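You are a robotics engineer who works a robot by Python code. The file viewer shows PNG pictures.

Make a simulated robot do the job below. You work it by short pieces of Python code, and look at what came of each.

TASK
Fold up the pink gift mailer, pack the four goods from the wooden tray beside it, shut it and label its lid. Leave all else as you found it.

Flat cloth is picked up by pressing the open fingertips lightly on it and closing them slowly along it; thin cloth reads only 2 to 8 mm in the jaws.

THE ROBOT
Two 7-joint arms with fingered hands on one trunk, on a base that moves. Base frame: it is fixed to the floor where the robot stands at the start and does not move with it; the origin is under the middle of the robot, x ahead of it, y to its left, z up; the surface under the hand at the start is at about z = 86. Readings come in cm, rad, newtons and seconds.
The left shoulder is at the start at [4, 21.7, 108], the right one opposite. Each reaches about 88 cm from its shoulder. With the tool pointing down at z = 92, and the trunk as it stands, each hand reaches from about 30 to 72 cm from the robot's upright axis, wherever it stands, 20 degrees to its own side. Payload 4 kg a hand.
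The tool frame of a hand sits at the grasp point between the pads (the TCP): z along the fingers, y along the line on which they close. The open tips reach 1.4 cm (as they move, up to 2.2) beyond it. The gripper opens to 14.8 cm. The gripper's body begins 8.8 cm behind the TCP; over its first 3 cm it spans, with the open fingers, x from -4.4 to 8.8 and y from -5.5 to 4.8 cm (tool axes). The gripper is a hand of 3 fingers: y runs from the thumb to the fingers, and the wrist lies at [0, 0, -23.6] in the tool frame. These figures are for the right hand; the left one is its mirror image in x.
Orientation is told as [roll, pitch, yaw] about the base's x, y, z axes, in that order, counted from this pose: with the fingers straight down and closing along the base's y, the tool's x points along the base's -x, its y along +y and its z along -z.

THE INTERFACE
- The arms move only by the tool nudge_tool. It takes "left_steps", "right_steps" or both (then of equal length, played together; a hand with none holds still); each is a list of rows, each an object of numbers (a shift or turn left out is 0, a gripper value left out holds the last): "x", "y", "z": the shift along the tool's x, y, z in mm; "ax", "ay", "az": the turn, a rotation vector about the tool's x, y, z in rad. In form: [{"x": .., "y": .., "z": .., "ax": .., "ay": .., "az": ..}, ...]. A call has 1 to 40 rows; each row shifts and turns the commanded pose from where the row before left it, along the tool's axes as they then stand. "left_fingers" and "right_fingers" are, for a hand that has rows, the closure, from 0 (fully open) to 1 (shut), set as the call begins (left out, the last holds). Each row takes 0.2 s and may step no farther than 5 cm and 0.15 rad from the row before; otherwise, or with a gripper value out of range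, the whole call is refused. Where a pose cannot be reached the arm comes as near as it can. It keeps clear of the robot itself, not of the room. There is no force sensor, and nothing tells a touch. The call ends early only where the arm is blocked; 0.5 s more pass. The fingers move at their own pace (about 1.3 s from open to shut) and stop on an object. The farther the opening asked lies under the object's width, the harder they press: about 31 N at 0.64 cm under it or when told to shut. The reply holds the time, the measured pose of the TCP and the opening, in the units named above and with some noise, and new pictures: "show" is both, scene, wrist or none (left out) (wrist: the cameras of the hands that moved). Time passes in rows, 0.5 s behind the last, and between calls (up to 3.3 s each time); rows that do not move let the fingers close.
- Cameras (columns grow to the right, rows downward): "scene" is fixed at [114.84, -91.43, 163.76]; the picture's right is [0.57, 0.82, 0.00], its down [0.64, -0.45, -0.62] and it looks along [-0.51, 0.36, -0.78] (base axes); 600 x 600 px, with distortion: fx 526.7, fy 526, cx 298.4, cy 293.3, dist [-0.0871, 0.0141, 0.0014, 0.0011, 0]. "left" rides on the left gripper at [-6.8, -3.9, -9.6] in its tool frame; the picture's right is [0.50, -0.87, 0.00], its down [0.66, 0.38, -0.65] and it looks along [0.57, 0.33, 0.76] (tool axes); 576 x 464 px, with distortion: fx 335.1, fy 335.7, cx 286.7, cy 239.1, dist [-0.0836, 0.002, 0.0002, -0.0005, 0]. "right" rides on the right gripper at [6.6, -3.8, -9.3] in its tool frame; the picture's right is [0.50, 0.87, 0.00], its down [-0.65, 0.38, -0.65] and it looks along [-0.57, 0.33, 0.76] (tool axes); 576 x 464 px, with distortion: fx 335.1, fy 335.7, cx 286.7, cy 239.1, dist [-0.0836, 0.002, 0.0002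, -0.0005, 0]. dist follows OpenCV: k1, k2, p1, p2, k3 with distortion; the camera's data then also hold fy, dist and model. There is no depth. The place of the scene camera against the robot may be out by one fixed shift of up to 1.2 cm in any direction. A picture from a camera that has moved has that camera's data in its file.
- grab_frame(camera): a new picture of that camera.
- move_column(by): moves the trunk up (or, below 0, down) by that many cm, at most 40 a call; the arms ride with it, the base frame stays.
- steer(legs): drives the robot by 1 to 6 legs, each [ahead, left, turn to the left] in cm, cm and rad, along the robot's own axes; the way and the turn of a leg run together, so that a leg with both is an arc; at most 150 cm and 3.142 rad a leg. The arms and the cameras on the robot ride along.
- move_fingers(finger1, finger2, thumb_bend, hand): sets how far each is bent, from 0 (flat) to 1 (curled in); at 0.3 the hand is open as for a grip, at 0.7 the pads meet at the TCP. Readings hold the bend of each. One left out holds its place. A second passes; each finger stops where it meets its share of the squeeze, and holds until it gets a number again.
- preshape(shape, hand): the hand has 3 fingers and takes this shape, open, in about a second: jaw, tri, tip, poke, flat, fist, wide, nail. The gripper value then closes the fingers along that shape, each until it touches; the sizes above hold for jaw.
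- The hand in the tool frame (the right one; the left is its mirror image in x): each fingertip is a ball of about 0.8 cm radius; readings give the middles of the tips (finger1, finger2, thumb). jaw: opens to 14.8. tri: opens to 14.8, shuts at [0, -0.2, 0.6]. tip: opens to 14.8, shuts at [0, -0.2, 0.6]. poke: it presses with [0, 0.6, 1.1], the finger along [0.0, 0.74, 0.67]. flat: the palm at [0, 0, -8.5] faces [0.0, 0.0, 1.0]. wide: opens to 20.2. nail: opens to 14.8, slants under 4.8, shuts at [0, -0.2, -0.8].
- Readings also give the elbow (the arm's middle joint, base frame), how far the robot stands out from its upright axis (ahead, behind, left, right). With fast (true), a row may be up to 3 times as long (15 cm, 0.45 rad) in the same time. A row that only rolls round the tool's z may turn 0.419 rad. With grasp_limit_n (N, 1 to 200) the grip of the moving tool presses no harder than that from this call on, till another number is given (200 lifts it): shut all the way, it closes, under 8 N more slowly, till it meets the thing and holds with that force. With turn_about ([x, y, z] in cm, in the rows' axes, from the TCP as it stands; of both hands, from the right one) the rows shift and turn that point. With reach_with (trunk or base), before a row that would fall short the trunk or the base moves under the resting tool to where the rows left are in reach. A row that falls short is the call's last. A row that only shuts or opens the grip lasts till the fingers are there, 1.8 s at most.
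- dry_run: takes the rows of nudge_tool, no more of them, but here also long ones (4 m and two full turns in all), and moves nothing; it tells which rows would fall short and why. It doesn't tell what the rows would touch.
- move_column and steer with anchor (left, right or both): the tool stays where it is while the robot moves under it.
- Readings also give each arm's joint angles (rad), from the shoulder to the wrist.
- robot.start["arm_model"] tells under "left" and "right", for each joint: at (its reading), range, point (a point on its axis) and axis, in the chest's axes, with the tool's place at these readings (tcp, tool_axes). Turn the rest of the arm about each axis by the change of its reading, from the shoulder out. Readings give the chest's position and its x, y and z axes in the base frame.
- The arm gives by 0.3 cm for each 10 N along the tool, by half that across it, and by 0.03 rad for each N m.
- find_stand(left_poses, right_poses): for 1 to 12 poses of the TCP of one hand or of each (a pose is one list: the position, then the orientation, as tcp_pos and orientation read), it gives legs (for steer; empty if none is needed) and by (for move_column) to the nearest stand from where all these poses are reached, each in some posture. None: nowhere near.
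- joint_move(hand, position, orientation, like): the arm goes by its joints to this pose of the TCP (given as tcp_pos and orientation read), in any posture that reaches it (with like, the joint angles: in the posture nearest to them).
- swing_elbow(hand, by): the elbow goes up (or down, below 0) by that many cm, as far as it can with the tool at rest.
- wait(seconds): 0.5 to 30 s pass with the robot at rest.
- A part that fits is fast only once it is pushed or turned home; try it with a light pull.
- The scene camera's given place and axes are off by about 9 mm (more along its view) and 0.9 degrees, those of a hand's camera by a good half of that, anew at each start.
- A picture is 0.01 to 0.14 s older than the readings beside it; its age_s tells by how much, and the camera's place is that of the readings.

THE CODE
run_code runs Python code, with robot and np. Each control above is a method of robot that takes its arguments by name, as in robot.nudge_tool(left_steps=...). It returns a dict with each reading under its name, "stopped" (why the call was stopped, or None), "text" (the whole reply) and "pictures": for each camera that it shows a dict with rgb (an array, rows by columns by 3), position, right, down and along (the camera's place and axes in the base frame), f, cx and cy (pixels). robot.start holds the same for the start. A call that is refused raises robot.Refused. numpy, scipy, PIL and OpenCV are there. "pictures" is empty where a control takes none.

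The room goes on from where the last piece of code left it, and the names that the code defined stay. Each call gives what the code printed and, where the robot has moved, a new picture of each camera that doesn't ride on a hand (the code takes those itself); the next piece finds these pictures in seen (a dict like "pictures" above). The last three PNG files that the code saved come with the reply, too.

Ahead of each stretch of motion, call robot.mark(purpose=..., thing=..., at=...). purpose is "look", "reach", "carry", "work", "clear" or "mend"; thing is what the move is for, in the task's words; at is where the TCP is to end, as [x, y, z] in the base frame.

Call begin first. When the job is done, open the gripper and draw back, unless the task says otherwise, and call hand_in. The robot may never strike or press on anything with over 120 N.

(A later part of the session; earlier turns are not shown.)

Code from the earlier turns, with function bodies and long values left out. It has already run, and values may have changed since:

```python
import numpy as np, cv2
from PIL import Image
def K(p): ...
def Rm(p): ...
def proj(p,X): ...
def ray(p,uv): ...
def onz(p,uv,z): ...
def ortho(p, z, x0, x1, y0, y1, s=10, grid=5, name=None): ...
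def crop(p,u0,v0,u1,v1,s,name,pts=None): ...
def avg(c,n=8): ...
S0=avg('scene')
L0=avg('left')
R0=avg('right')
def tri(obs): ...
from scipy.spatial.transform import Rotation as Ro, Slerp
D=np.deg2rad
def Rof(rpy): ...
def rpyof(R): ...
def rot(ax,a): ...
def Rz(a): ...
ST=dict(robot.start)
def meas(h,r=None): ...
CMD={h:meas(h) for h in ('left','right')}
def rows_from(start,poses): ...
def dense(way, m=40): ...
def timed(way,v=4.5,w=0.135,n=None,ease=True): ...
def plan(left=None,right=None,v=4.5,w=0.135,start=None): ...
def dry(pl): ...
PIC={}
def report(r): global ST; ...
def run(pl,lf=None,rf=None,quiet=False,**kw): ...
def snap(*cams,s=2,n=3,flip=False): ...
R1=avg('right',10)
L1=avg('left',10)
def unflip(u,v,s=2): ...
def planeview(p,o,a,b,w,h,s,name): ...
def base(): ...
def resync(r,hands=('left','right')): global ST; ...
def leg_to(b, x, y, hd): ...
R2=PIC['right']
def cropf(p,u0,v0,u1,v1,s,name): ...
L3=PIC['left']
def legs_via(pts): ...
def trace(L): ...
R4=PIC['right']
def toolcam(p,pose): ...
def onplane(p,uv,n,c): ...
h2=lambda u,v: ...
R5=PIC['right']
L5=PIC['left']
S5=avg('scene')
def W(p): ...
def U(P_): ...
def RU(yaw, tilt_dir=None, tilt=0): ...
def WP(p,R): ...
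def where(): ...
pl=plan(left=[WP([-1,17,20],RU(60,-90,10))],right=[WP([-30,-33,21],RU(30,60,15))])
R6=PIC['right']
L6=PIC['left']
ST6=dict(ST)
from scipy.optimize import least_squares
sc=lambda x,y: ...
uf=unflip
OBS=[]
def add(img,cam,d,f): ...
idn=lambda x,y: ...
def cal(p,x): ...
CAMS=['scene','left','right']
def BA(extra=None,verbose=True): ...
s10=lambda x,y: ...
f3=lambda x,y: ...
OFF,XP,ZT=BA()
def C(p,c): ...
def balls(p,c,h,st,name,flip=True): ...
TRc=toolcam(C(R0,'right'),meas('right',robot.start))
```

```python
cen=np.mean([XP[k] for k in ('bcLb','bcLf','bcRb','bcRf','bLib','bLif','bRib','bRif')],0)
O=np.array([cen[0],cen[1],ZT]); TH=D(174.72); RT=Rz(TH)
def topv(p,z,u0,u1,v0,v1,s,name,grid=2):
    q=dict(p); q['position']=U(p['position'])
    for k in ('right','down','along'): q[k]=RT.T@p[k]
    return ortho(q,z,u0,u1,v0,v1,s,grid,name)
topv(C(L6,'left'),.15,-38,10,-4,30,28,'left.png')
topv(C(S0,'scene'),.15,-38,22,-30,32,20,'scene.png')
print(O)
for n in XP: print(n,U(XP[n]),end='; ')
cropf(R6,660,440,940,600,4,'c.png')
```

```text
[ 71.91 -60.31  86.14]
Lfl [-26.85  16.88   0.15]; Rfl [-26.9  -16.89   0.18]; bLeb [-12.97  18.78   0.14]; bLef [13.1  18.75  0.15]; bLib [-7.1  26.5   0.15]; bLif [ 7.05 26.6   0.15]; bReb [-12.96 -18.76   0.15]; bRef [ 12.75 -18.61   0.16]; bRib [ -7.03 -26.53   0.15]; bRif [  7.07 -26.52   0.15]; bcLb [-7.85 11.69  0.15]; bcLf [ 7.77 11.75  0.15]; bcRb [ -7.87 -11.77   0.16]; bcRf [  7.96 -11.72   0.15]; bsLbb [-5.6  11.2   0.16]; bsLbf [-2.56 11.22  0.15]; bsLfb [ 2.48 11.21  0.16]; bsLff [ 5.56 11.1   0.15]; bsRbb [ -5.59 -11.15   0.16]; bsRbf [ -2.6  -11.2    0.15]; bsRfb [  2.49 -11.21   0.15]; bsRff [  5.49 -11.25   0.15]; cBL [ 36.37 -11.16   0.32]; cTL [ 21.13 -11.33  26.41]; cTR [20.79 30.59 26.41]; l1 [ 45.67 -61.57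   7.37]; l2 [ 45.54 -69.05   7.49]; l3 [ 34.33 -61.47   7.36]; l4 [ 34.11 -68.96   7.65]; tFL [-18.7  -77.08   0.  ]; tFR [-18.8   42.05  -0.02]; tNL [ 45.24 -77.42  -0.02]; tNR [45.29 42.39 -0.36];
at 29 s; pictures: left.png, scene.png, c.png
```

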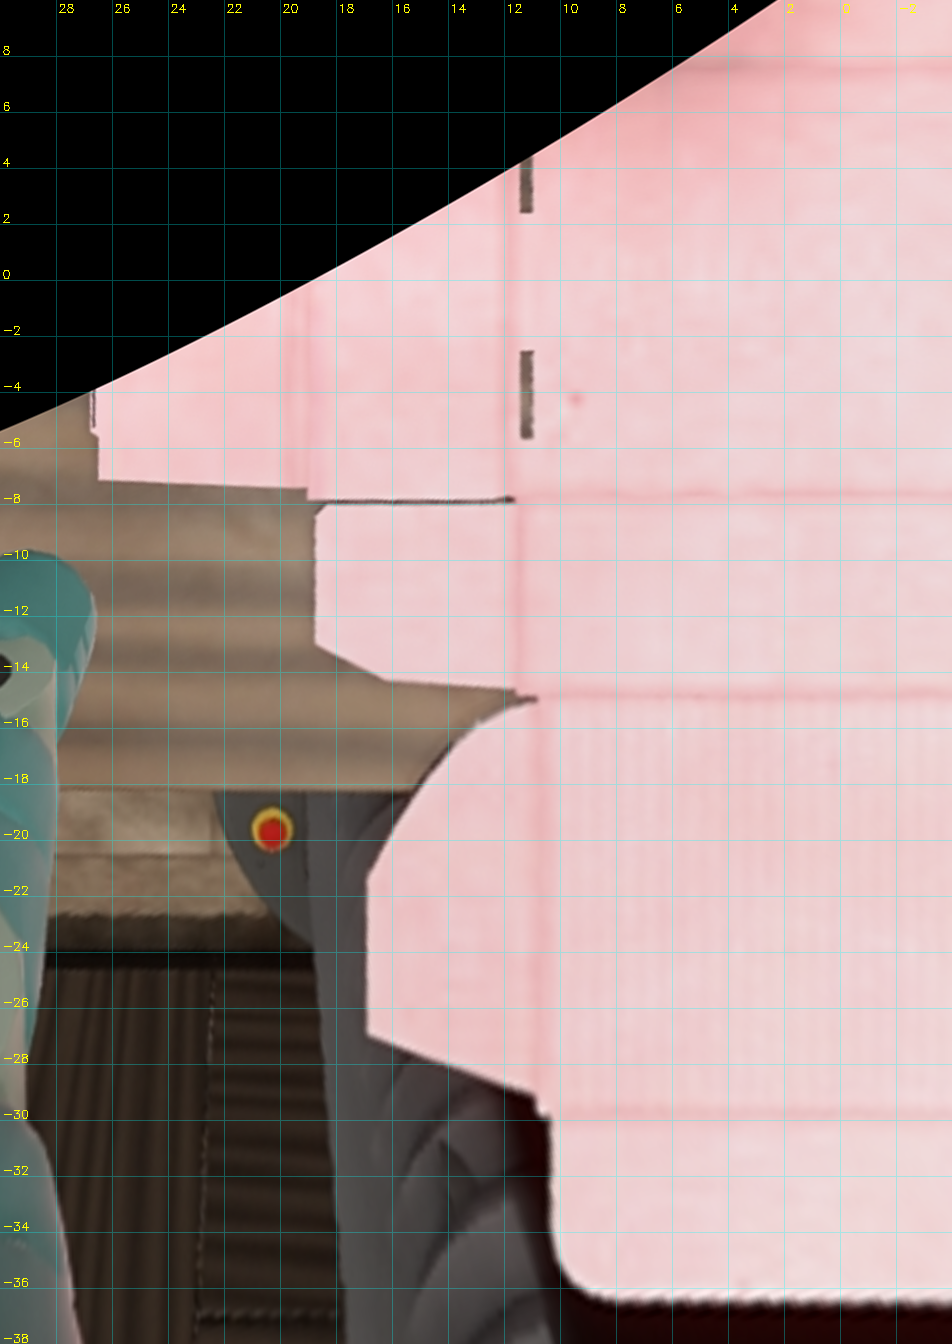

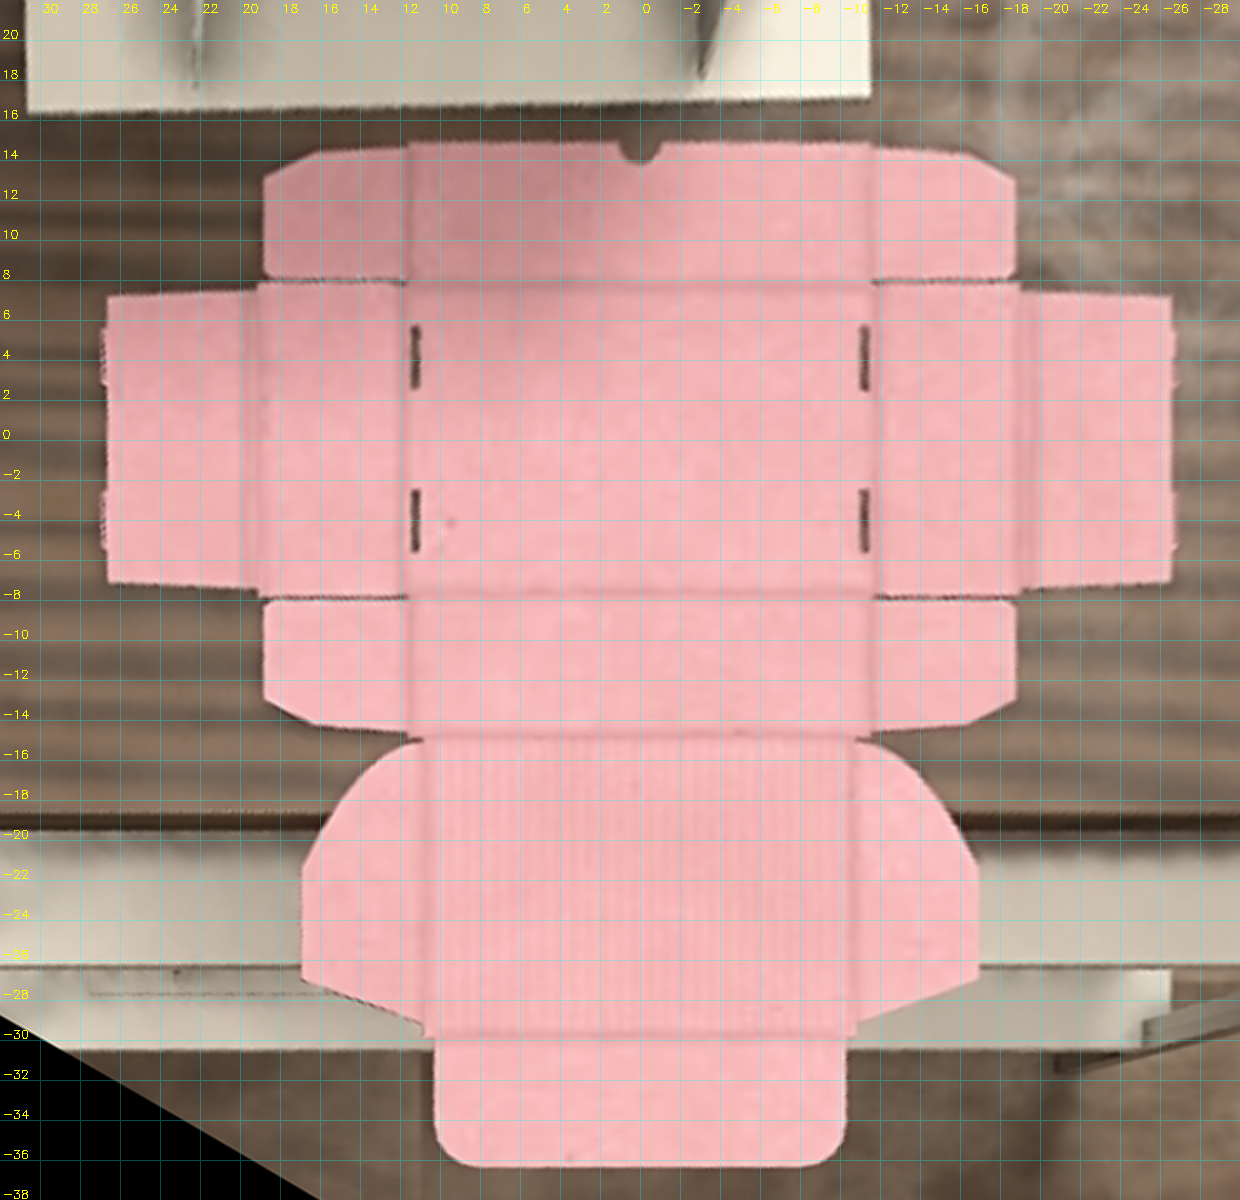

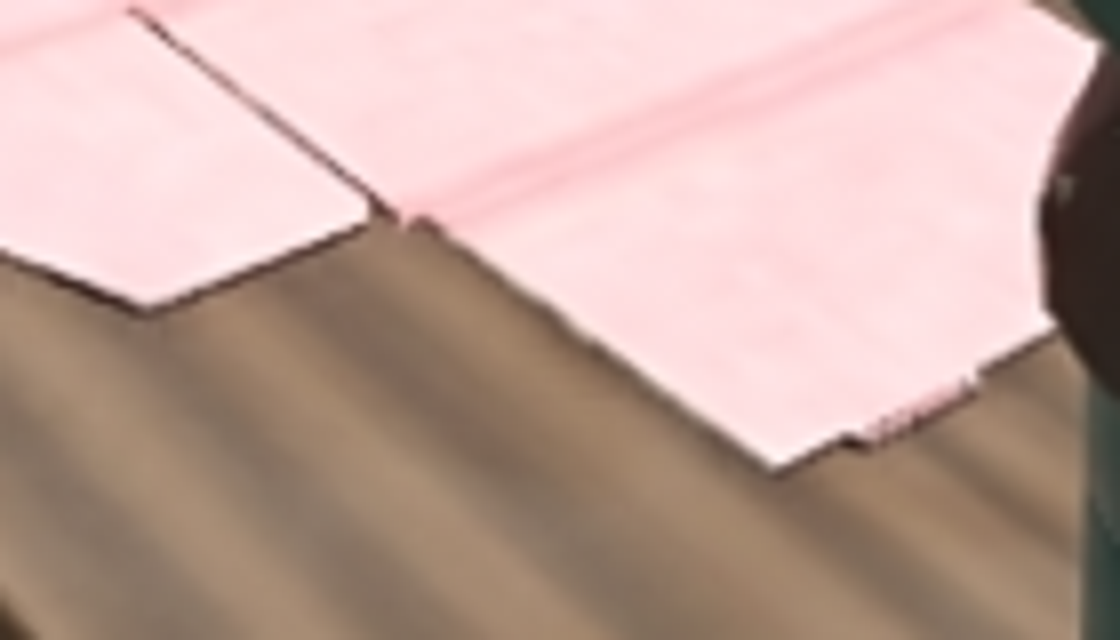

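```python
g=[robot.grab_frame(camera='left') for i in range(6)]
print(g[0].keys(), g[0]['text'])
for x in g: print(x['pictures']['left']['position'],x['pictures']['left']['along'].round(4).tolist(),x['pictures']['left']['age_s'])
# hinged model; box frame: +a toward the front wall, +b = left when looking from the lid to the front wall
def mir(pl_): return [(a,-b) for a,b in pl_]
PAN={'base':(None,None,None,[(7.65,11.85),(7.65,-11.85),(-7.65,-11.85),(-7.65,11.85)]),
 'F':('base',(7.65,0),(0,-1),[(7.65,11.5),(14.85,11.5),(14.85,1.1),(13.8,0),(14.85,-1.1),(14.85,-11.5),(7.65,-11.5)]),
 'B':('base',(-7.65,0),(0,1),[(-7.65,11.5),(-14.8,11.5),(-14.8,-11.5),(-7.65,-11.5)]),
 'lid':('B',(-14.8,0),(0,1),[(-14.8,10.75),(-29.75,10.75),(-29.75,-10.75),(-14.8,-10.75)]),
 'tuck':('lid',(-29.75,0),(0,1),[(-29.75,10.35),(-34.4,10.3),(-35.8,9.7),(-36.35,8.3),(-36.35,-8.3),(-35.8,-9.7),(-34.4,-10.3),(-29.75,-10.35)])}
for s_,sg in (('P',1),('M',-1)):
    m=(lambda x:x) if sg>0 else mir
    ear=[(8.0,11.5),(8.0,18.35),(8.4,18.75),(13.0,18.75),(14.25,16.2),(14.6,11.5)]
    PAN['eF'+s_]=('F',(0,11.5*sg),(sg,0),m(ear)); PAN['eB'+s_]=('B',(0,11.5*sg),(sg,0),m([(-a,b) for a,b in ear]))
    PAN['o'+s_]=('base',(0,11.85*sg),(sg,0),m([(7.8,11.85),(7.8,19.05),(-7.8,19.05),(-7.8,11.85)]))
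    PAN['s'+s_]=('o'+s_,(0,19.05*sg),(sg,0),m([(7.45,19.05),(7.45,19.6),(-7.45,19.6),(-7.45,19.05)]))
    PAN['i'+s_]=('s'+s_,(0,19.6*sg),(sg,0),m([(7.45,19.6),(7.08,26.53),(-7.08,26.53),(-7.45,19.6)]))
    PAN['f'+s_]=('lid',(0,10.7*sg),(sg,0),m([(-15.05,10.7),(-15.7,12.7),(-17.7,14.7),(-21.4,16.9),(-26.9,16.9),(-29.1,10.85)]))
def panelT(st):
    T={}
    for n,(par,pt,ax,pl_) in PAN.items():
        if par is None:
            R=Rz(D(st.get('yaw',0)))@rot([0,1,0],D(st.get('pitch',0)))@rot([1,0,0],D(st.get('roll',0))); T[n]=(R,np.array([st.get('u',0),st.get('v',0),st.get('z',0)+.1]))
        else:
            Rp,tp=T[par]; Rl=rot([ax[0],ax[1],0],D(st.get(n,0))); c=np.array([pt[0],pt[1],0.])
            T[n]=(Rp@Rl,tp+Rp@(c-Rl@c))
    return T
def mp(st,n,ab,T=None):
    R,t=(T or panelT(st))[n]; return t+R@np.array([ab[0],ab[1],0.])
def WW(X): return O+np.atleast_2d(X)@RT.T
def overlay(p,c,st,name=None,s=2,only=None,pts=None):
    q=C(p,c); a=np.array(Image.fromarray(p['rgb']).resize((p['rgb'].shape[1]*s,p['rgb'].shape[0]*s),Image.BICUBIC)); T=panelT(st)
    ov=a.copy()
    polys=[(n,v[3]) for n,v in PAN.items()]+[('base',[(x*2.5,y*11.0),(x*5.6,y*11.0),(x*5.6,y*11.45),(x*2.5,y*11.45)]) for x in (1,-1) for y in (1,-1)]
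    for n,pl_ in polys:
        if only and n not in only: continue
        V=np.array([mp(st,n,x,T) for x in pl_+pl_[:1]])
        for i in range(len(V)-1):
            uv=proj(q,WW(np.linspace(V[i],V[i+1],8)))
            uv=uv[uv[:,0]>-5000]
            if len(uv)>1: cv2.polylines(ov,[(((uv+.5)*s-.5)*8).astype(np.int32)],False,(0,60,255),1,cv2.LINE_AA,3)
    if pts is not None:
        for x in proj(q,WW(pts)): cv2.circle(ov,tuple(((x+.5)*s).astype(int).tolist()),3,(255,0,0),-1)
    a=cv2.addWeighted(ov,.65,a,.35,0)
    if c!='scene': a=a[::-1,::-1]
    Image.fromarray(a).save(name or c+'.png')
BX={}
overlay(R6,'right',BX)
```

```text
dict_keys(['stopped', 'text', 'taken', 'pictures']) taken
[ 65.85 -81.47 113.19] [0.6011, 0.4043, -0.6893] 0.114
[ 65.85 -81.47 113.19] [0.6011, 0.4043, -0.6893] 0.114
[ 65.85 -81.47 113.19] [0.6011, 0.4043, -0.6893] 0.114
[ 65.85 -81.47 113.19] [0.6011, 0.4043, -0.6893] 0.114
[ 65.85 -81.47 113.19] [0.6011, 0.4043, -0.6893] 0.114
[ 65.85 -81.47 113.19] [0.6011, 0.4043, -0.6893] 0.114
at 29 s; pictures: right.png
```

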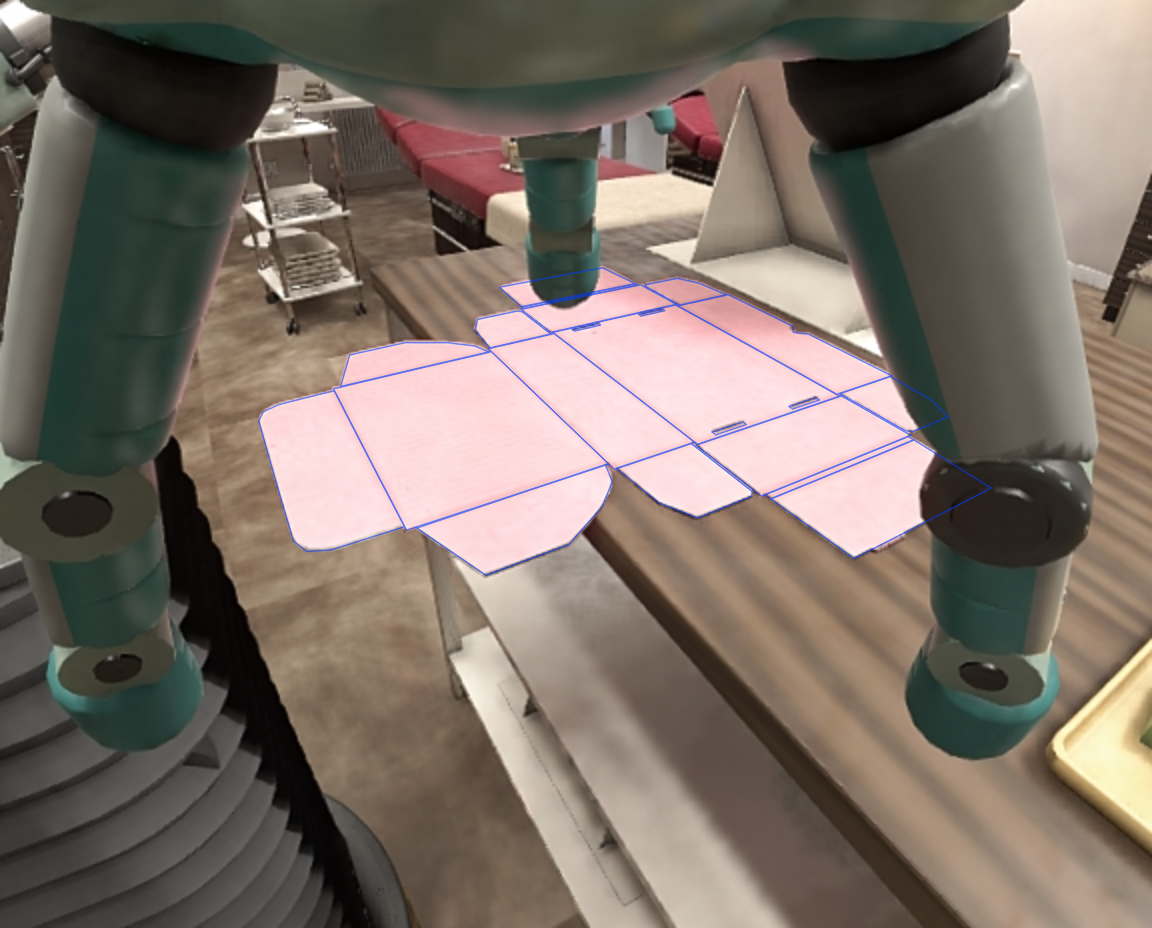

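```python
robot.mark(purpose='reach',thing='pink gift mailer: under the lid, and the floor to hold it',at=W([-24.6,-9.4,-5.6]).round(1).tolist())
r=robot.preshape(shape='flat',hand='right'); 
m0={h:meas(h) for h in CMD}; ST={**ST,**r}
for h in CMD:
    p,R=meas(h); print(h,p-m0[h][0]); CMD[h]=((p+m0[h][0])/2,Ro.from_matrix([R,m0[h][1]]).mean().as_matrix())
print(ST['right_fingertips'],ST['right_bend'])
Rr=RU(35,65,90); tipR=np.array(ST['right_fingertips'][1]); print(Rr@tipR, Rr[:,2])
pr=np.array([-24,-8,-2.1])-Rr@tipR; dR=Rr[:,2]
Rl=RU(12,-78,46); tl=np.array([[.7,.4,.6],[-.7,.4,.6],[0,-.8,.6]]); print(tl@Rl.T)
ph=np.array([3.5,7.5,0]); ph[2]=0.15+0.8-(tl@Rl.T)[:,2].min(); print(pr,ph)
pl=plan(left=[WP([2,10.5,8],RU(25,-80,38)),WP(ph+[0,0,1.0],Rl)],
        right=[WP([-31,-27,8],RU(33,64,55)),WP(pr-13*dR+[0,0,1],RU(35,65,87)),WP(pr-9*dR,Rr),WP(pr,Rr)])
print(len(pl['left'])); dry(pl);
```

```text
left [0.   0.02 0.03]
right [ 0.    0.01 -0.01]
[[1.54, 1.41, 1.51], [-1.77, 0.97, 1.52], [-0.02, 2.96, -0.76]] [0.6, 0.59, 0.76]
[0.68 1.36 2.02] [ 0.42  0.91 -0.  ]
[[-0.65 -0.3  -0.7 ]
 [ 0.72 -0.   -0.7 ]
 [ 0.21 -0.97  0.16]]
[-24.68  -9.36  -4.12] [3.5  7.5  1.65]
14
every row is in reach
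left fingertips at the last pose, as now bent (base frame): [[61.0, -70.9, 85.4], [75.1, -69.2, 85.4], [67.0, -61.6, 94.3]]
right fingertips at the last pose, as now bent (base frame): [[98.3, -55.6, 81.4], [96.5, -54.5, 84.0], [100.0, -53.9, 83.5]]
at 30 s; pictures: scene
```

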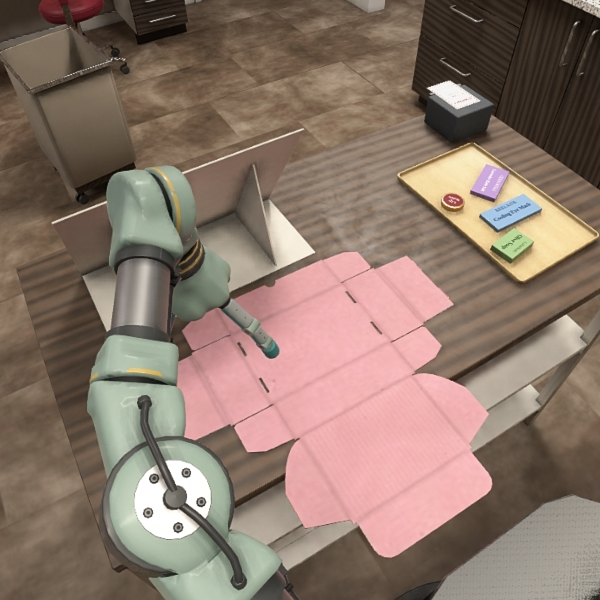

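```python
snap('right','left',flip=True,n=1); print(r['text'])
```

```text
clock: 29.6
left_tcp_pos: [72.94, -76.46, 104.54]
left_orientation: [-0.089, 0.15, -2.184]
left_finger_gap: 14.83
left_shape: jaw
left_bend: [0.3, 0.3, 0.3]
left_fingertips: [[-7.08, 4.1, 0.62], [7.13, 4.16, 0.58], [0.08, -8.24, 0.51]]
left_joint angles: [1.995, 0.342, -1.829, 0.836, -1.74, 2.056, -0.714]
left_elbow: [97.46, -92.79, 121.67]
right_tcp_pos: [105.87, -29.04, 105.34]
right_orientation: [0.138, -0.222, -2.715]
right_finger_gap: 0.0
right_shape: flat
right_bend: [0.6, 0.59, 0.76]
right_fingertips: [[1.54, 1.41, 1.51], [-1.77, 0.97, 1.52], [-0.02, 2.96, -0.76]]
right_joint angles: [-0.002, 2.061, 0.367, 2.124, -1.346, 1.613, 1.203]
right_elbow: [134.54, -11.13, 126.36]
trunk travel left (down, up): [-25.0, 25.6]
robot x, y, heading: [136.99, -65.24, 3.052]
stands out: [72.0, 27.6, 38.4, 61.6]
chest position: [136.25, -64.95, 107.86]
chest axes: [[-0.9962, 0.0867, -0.0039], [-0.0867, -0.9962, 0.0011], [-0.0038, 0.0014, 1.0]]
at 30 s; pictures: right.png, left.png
```

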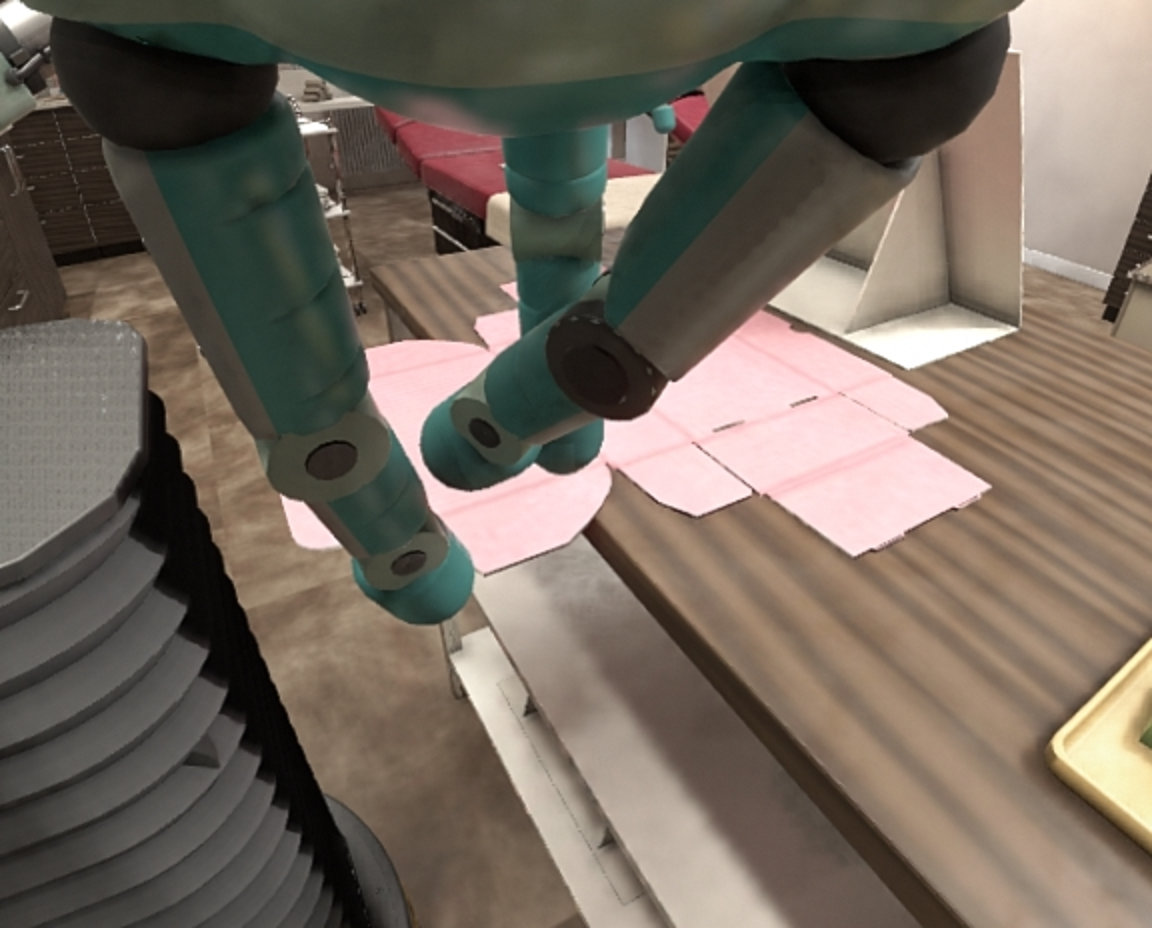

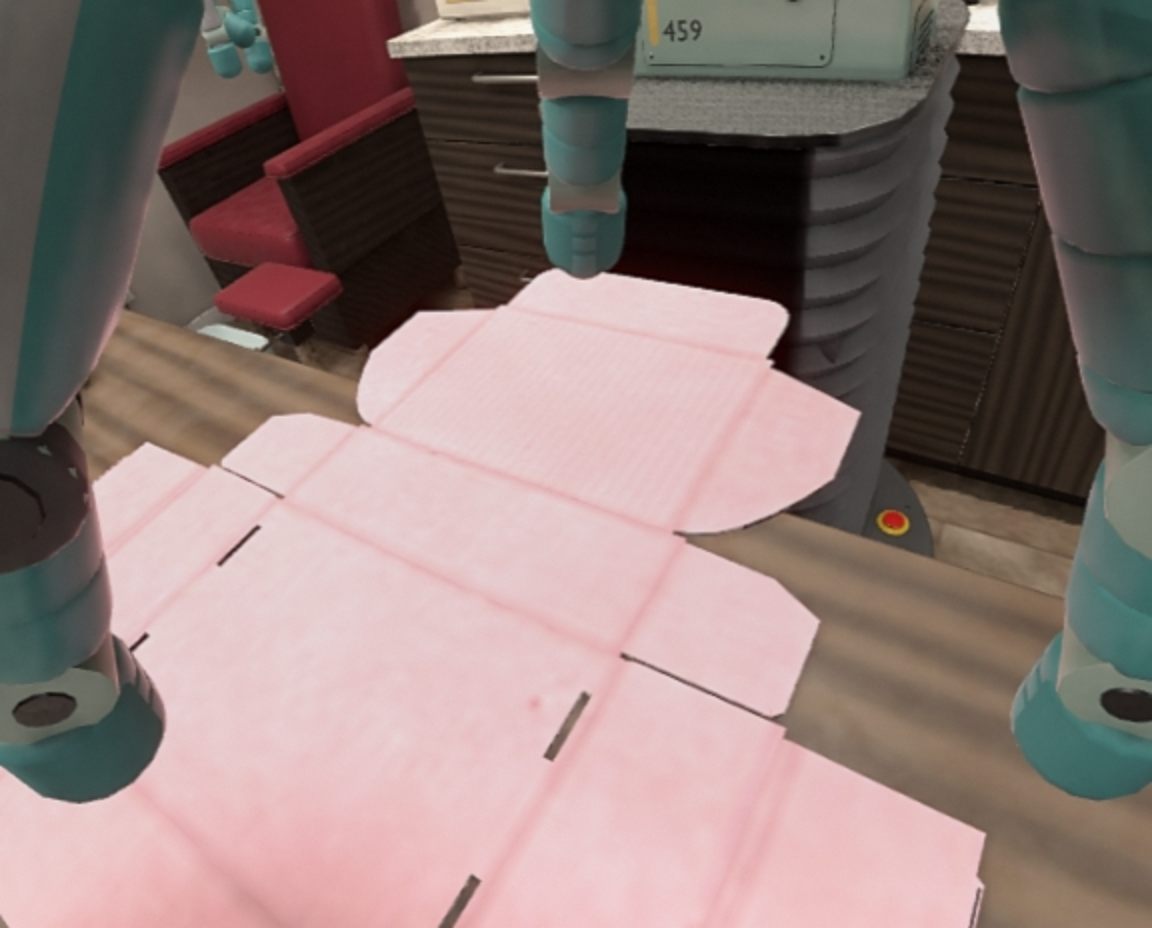

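```python
Rr=RU(35,65,99); pr=np.array([-24,-8,-2.3])-Rr@tipR; dR=np.array([np.cos(D(65)),np.sin(D(65)),0]); print(pr,pr-23.6*Rr[:,2])
pl=plan(left=[WP([2,10.5,10],RU(25,-80,36)),WP(ph+[0,0,1.0],Rl)],
        right=[WP([-31,-27,8],RU(33,64,58)),WP(pr-13*dR+[0,0,.6],RU(35,65,96)),WP(pr-9*dR,Rr),WP(pr,Rr)])
print(len(pl['left'])); d=dry(pl)
if 'every row is in reach' in d['text']:
    r=run(pl,lf=1.0); where(); snap('left','right',flip=True,n=1)
```

```text
[-24.54  -9.06  -4.53] [-34.39 -30.18  -8.22]
15
every row is in reach
left fingertips at the last pose, as now bent (base frame): [[61.0, -70.9, 85.4], [75.1, -69.2, 85.4], [67.0, -61.6, 94.3]]
right fingertips at the last pose, as now bent (base frame): [[98.1, -55.9, 81.2], [96.5, -54.5, 83.8], [100.0, -54.0, 82.9]]
left pos [ 67.84 -67.74  88.8 ] err [ 0.11 -0.28  0.01] rot err [0.002, -0.002, 0.007] gap 2.71 bend [0.63, 0.63, 0.63] q [1.456, 0.44, -1.375, 0.902, -1.454, 1.358, -1.431]
right pos [ 97.22 -53.54  81.49] err [ 0.04  0.02 -0.12] rot err [-0.0, 0.001, 0.004] gap 14.24 bend [0.61, 0.61, 0.77] q [-0.113, 0.187, 0.082, 1.995, -1.707, 1.302, 0.433]
t 34.1 stopped: None ["left joints allow a turn about the tool's z of: [1.571, -4.538]", "right joints allow a turn about the tool's z of: [2.618, -3.316]"]
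left tcp [3.37 7.77 2.66] z [ 0.15 -0.7  -0.69] y [-0.15  0.68 -0.72] elbow [-27.    33.42  18.67] tips [[5.14, 8.46, 1.41], [1.46, 7.56, 1.51], [3.78, 5.91, 3.79]]
right tcp [-24.58  -9.08  -4.65] z [0.41 0.9  0.16] y [-0.82  0.29  0.49] elbow [-61.99 -29.91 -14.05] tips [[-25.48, -7.06, -4.78], [-24.02, -8.05, -2.74], [-27.82, -9.09, -3.11]]
base [-65.26  -1.08 -86.14] 174.86671907392724 chest z 107.96
at 35 s; pictures: scene, left.png, right.png
```

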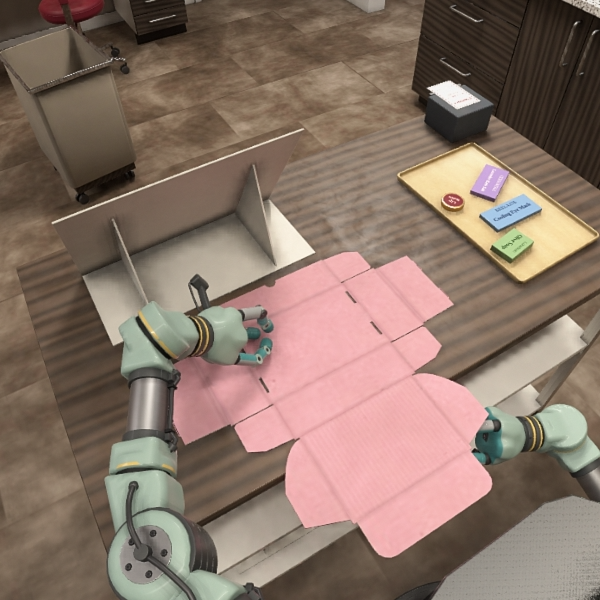

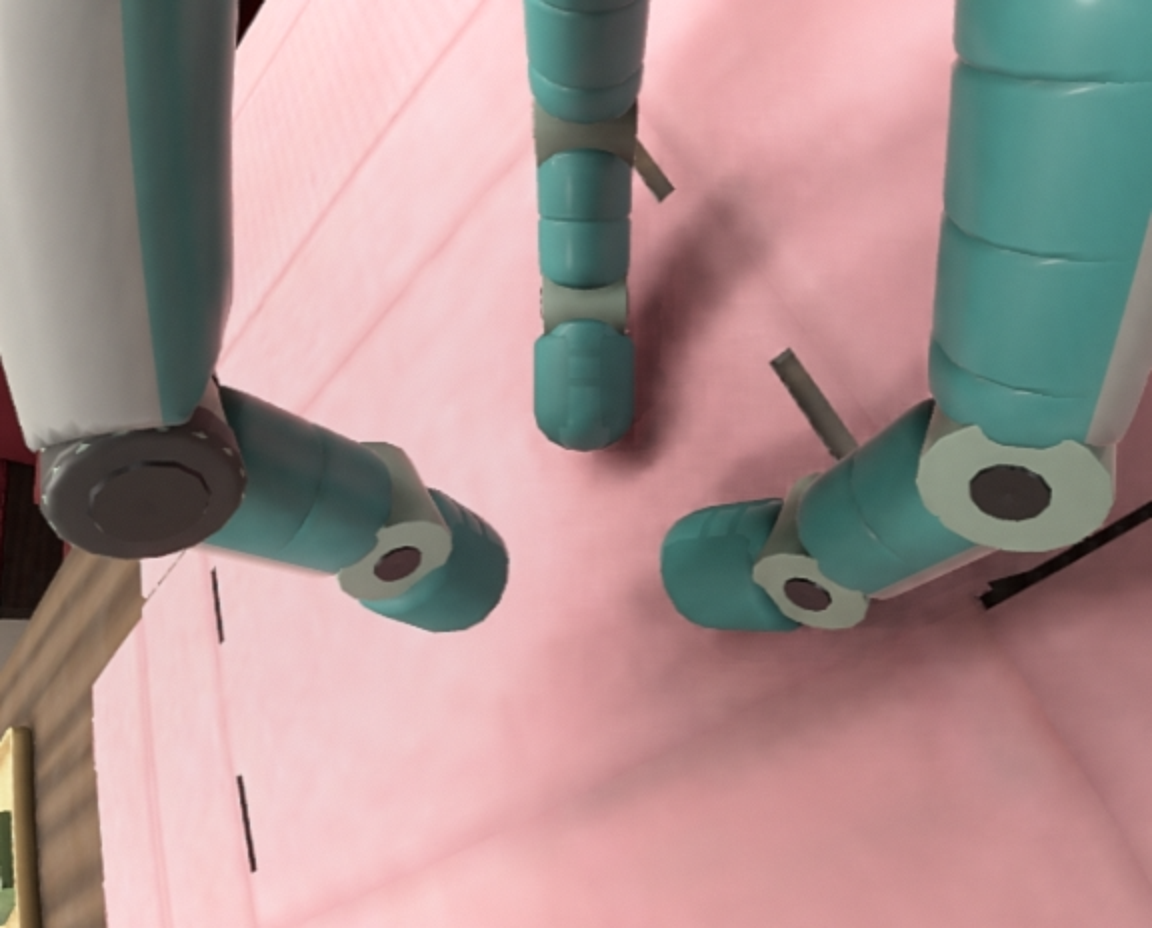

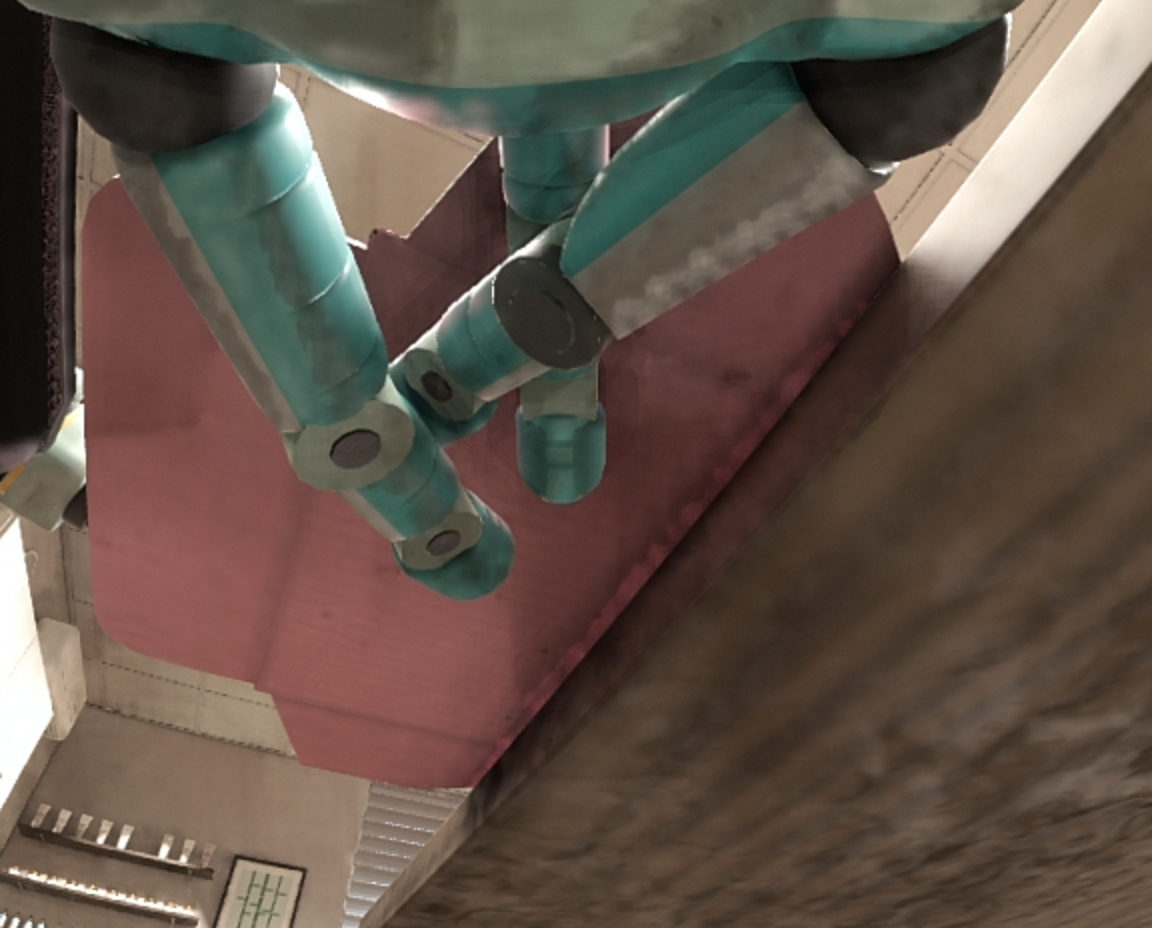

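```python
r=robot.wait(seconds=0.5); report(r); where(); print(ST['left_fingertips'])
snap('left','scene',flip=True,n=1); overlay(PIC['left'],'left',BX); overlay(PIC['scene'],'scene',BX)
```

```text
left pos [ 67.85 -67.74  88.8 ] err [ 0.12 -0.28  0.01] rot err [0.002, -0.002, 0.007] gap 0.01 bend [0.7, 0.7, 0.7] q [1.456, 0.44, -1.375, 0.904, -1.454, 1.358, -1.429]
right pos [ 97.23 -53.54  81.5 ] err [ 0.05  0.02 -0.11] rot err [-0.0, 0.001, 0.004] gap 14.24 bend [0.61, 0.61, 0.77] q [-0.113, 0.187, 0.082, 1.995, -1.707, 1.302, 0.433]
t 35.3 stopped: None []
left tcp [3.36 7.77 2.66] z [ 0.15 -0.7  -0.69] y [-0.15  0.68 -0.72] elbow [-27.    33.42  18.67] tips [[3.99, 7.79, 1.91], [2.8, 7.45, 1.92], [3.54, 6.92, 2.71]]
right tcp [-24.59  -9.08  -4.64] z [0.41 0.9  0.16] y [-0.82  0.29  0.49] elbow [-61.99 -29.91 -14.05] tips [[-25.49, -7.06, -4.77], [-24.03, -8.05, -2.73], [-27.83, -9.09, -3.1]]
base [-65.26  -1.08 -86.14] 174.86671907392724 chest z 107.96
[[-0.62, 0.46, 0.6], [0.61, 0.4, 0.65], [0.0, -0.64, 0.59]]
at 35 s; pictures: scene, left.png, scene.png
```

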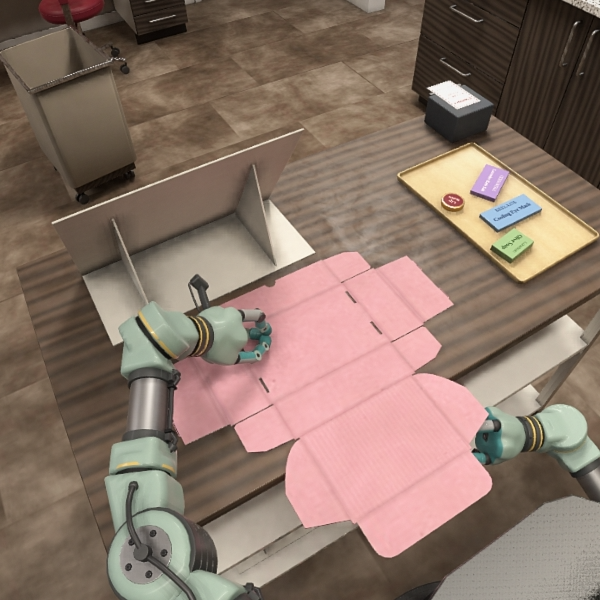

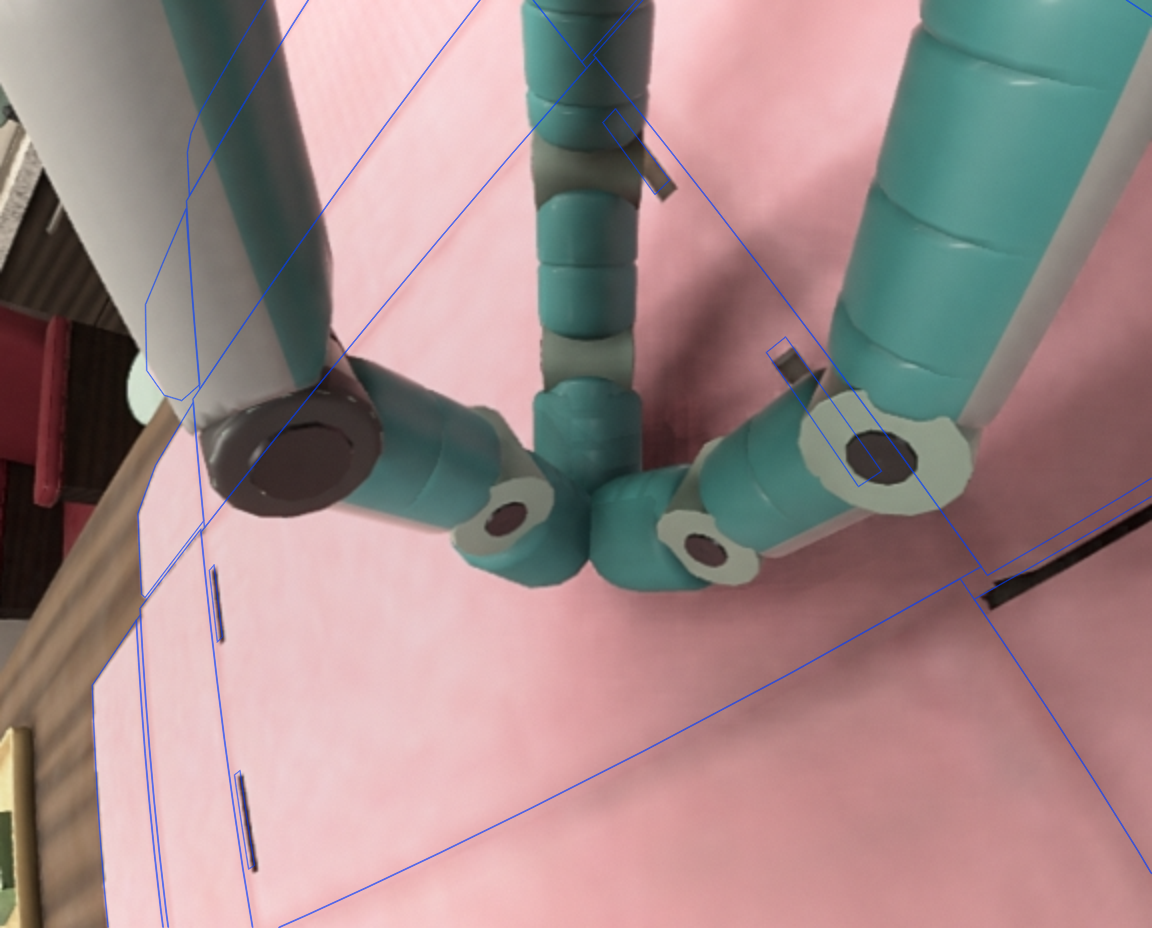

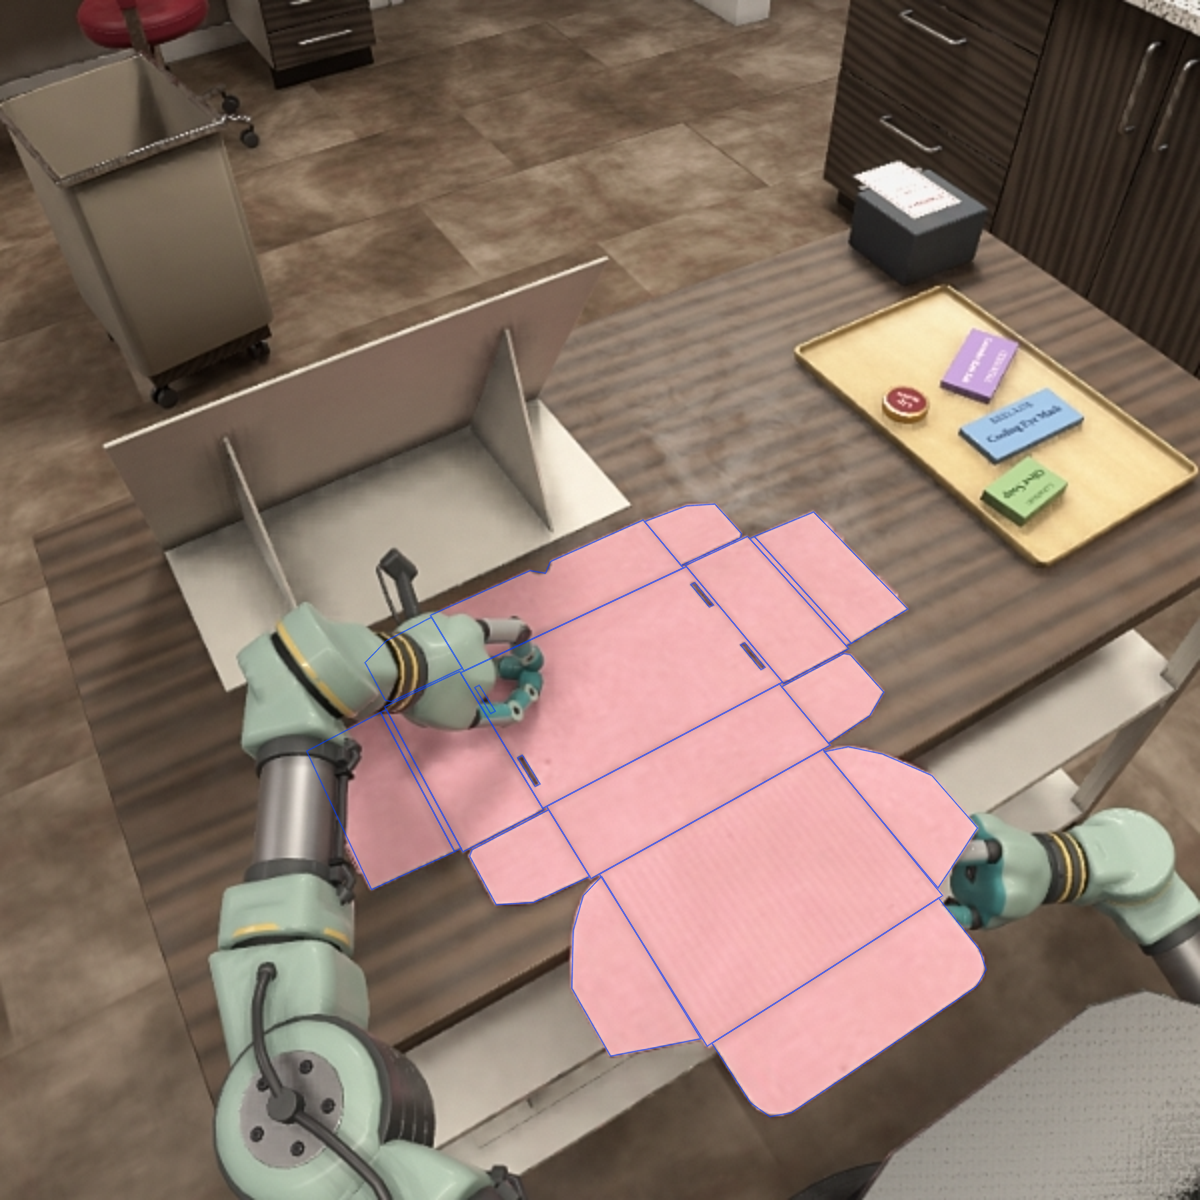

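```python
def line(h,dU,n,dR_=None):
    p,R=CMD[h]; d=RT@np.array(dU,float); return [(p+d*(i+1)/n,R) for i in range(n)]
robot.mark(purpose='work',thing='pink gift mailer: hold the floor, raise back wall and lid',at=W([3.4,7.8,1.65]).round(1).tolist())
r=run({'left':line('left',[0,0,-1.0],3)}); where()
```

```text
left pos [ 67.71 -67.68  87.87] err [-0.02 -0.22  0.08] rot err [0.003, 0.0, 0.004] gap 0.01 bend [0.71, 0.71, 0.7] q [1.44, 0.435, -1.374, 0.888, -1.45, 1.351, -1.447]
right pos [ 97.23 -53.54  81.5 ] err [ 0.05  0.02 -0.11] rot err [-0.0, 0.001, 0.004] gap 14.24 bend [0.61, 0.61, 0.77] q [-0.113, 0.187, 0.082, 1.995, -1.707, 1.3, 0.433]
t 36.3 stopped: None ["left joints allow a turn about the tool's z of: [1.396, -4.538]"]
left tcp [3.5  7.72 1.73] z [ 0.15 -0.71 -0.69] y [-0.15  0.68 -0.72] elbow [-27.22  33.5   17.97] tips [[4.01, 7.72, 1.06], [2.94, 7.5, 0.95], [3.63, 7.03, 1.6]]
right tcp [-24.59  -9.08  -4.64] z [0.41 0.9  0.16] y [-0.82  0.29  0.49] elbow [-61.99 -29.91 -14.05] tips [[-25.49, -7.06, -4.77], [-24.03, -8.05, -2.73], [-27.83, -9.09, -3.1]]
base [-65.26  -1.08 -86.14] 174.86671907392724 chest z 107.96
at 36 s; pictures: scene
```

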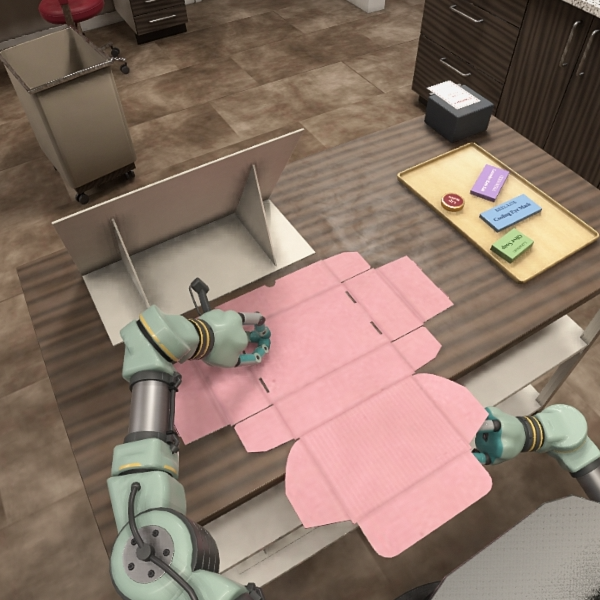

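```python
def cmdU(h): p,R=CMD[h]; return U(p),RT.T@R
def arc(pose,c,ax,a0,a1,n):
    p,R=pose; c=np.array(c,float); out=[]
    for a in np.linspace(a0,a1,n+1)[1:]:
        Q=rot(ax,D(a)); out.append(WP(c+Q@(p-c),Q@R))
    return out
P_lid0=cmdU('right')
ar=arc(P_lid0,[-7.65,0,.1],[0,1,0],0,3,1)+arc(P_lid0,[-7.65,0,.1],[0,1,0],3,92,15)
lf_=line('left',[0,0,-.3],1); pl={'left':lf_*len(ar),'right':ar}
d=dry({'right':ar+arc(P_lid0,[-7.65,0,.1],[0,1,0],92,135,7)})
if 'every row is in reach' in d['text']:
    r=run(pl); where(); snap('left','right','scene',flip=True,n=1)
```

```text
right hand would fall short: row 23 (row 23: the arm is stretched; short by 1.4 cm and 0.087 rad; no clear posture reaches the last pose from here; it does with the base 10.0 cm ahead and 0.0 to the left; it does with the tool turned by [-0.157, 0.192, -0.471] rad about the base axes; with reach_with the robot looks for a place from which the rows are in reach)
right fingertips at the last pose, as now bent (base frame): [[71.2, -53.2, 102.4], [70.8, -52.2, 99.8], [68.6, -50.9, 102.8]]
at 36 s; pictures: scene
```

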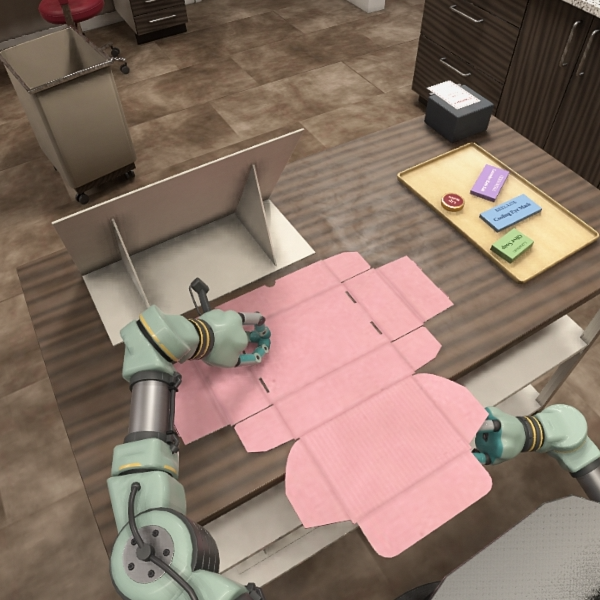

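```python
r=run(pl); where(); snap('left','right','scene',flip=True,n=1)
```

```text
left pos [ 67.61 -67.52  87.8 ] err [-0.12 -0.06  0.31] rot err [0.005, 0.002, 0.004] gap 0.01 bend [0.71, 0.71, 0.7] q [1.436, 0.436, -1.372, 0.895, -1.45, 1.342, -1.443]
right pos [ 84.49 -52.26 103.19] err [ 0.11  0.11 -0.09] rot err [-0.006, 0.006, 0.004] gap 14.24 bend [0.61, 0.61, 0.77] q [0.951, 0.361, -0.154, 1.763, -2.267, 2.061, 2.489]
t 40.9 stopped: None ["left joints allow a turn about the tool's z of: [1.396, -4.538]", "right joints allow a turn about the tool's z of: [0.873, -5.585]"]
left tcp [3.62 7.57 1.66] z [ 0.15 -0.71 -0.69] y [-0.15  0.68 -0.72] elbow [-27.09  33.47  17.79] tips [[4.15, 7.49, 1.08], [3.14, 7.21, 1.04], [3.7, 6.83, 1.68]]
right tcp [-11.79  -9.18  17.05] z [ 0.14  0.9  -0.42] y [0.52 0.29 0.8 ] elbow [-31.1  -35.05   4.37] tips [[-11.9, -7.17, 17.96], [-10.05, -7.93, 16.36], [-10.15, -9.19, 20.24]]
base [-65.26  -1.08 -86.14] 174.86671907392724 chest z 107.91
at 41 s; pictures: scene, left.png, right.png, scene.png
```

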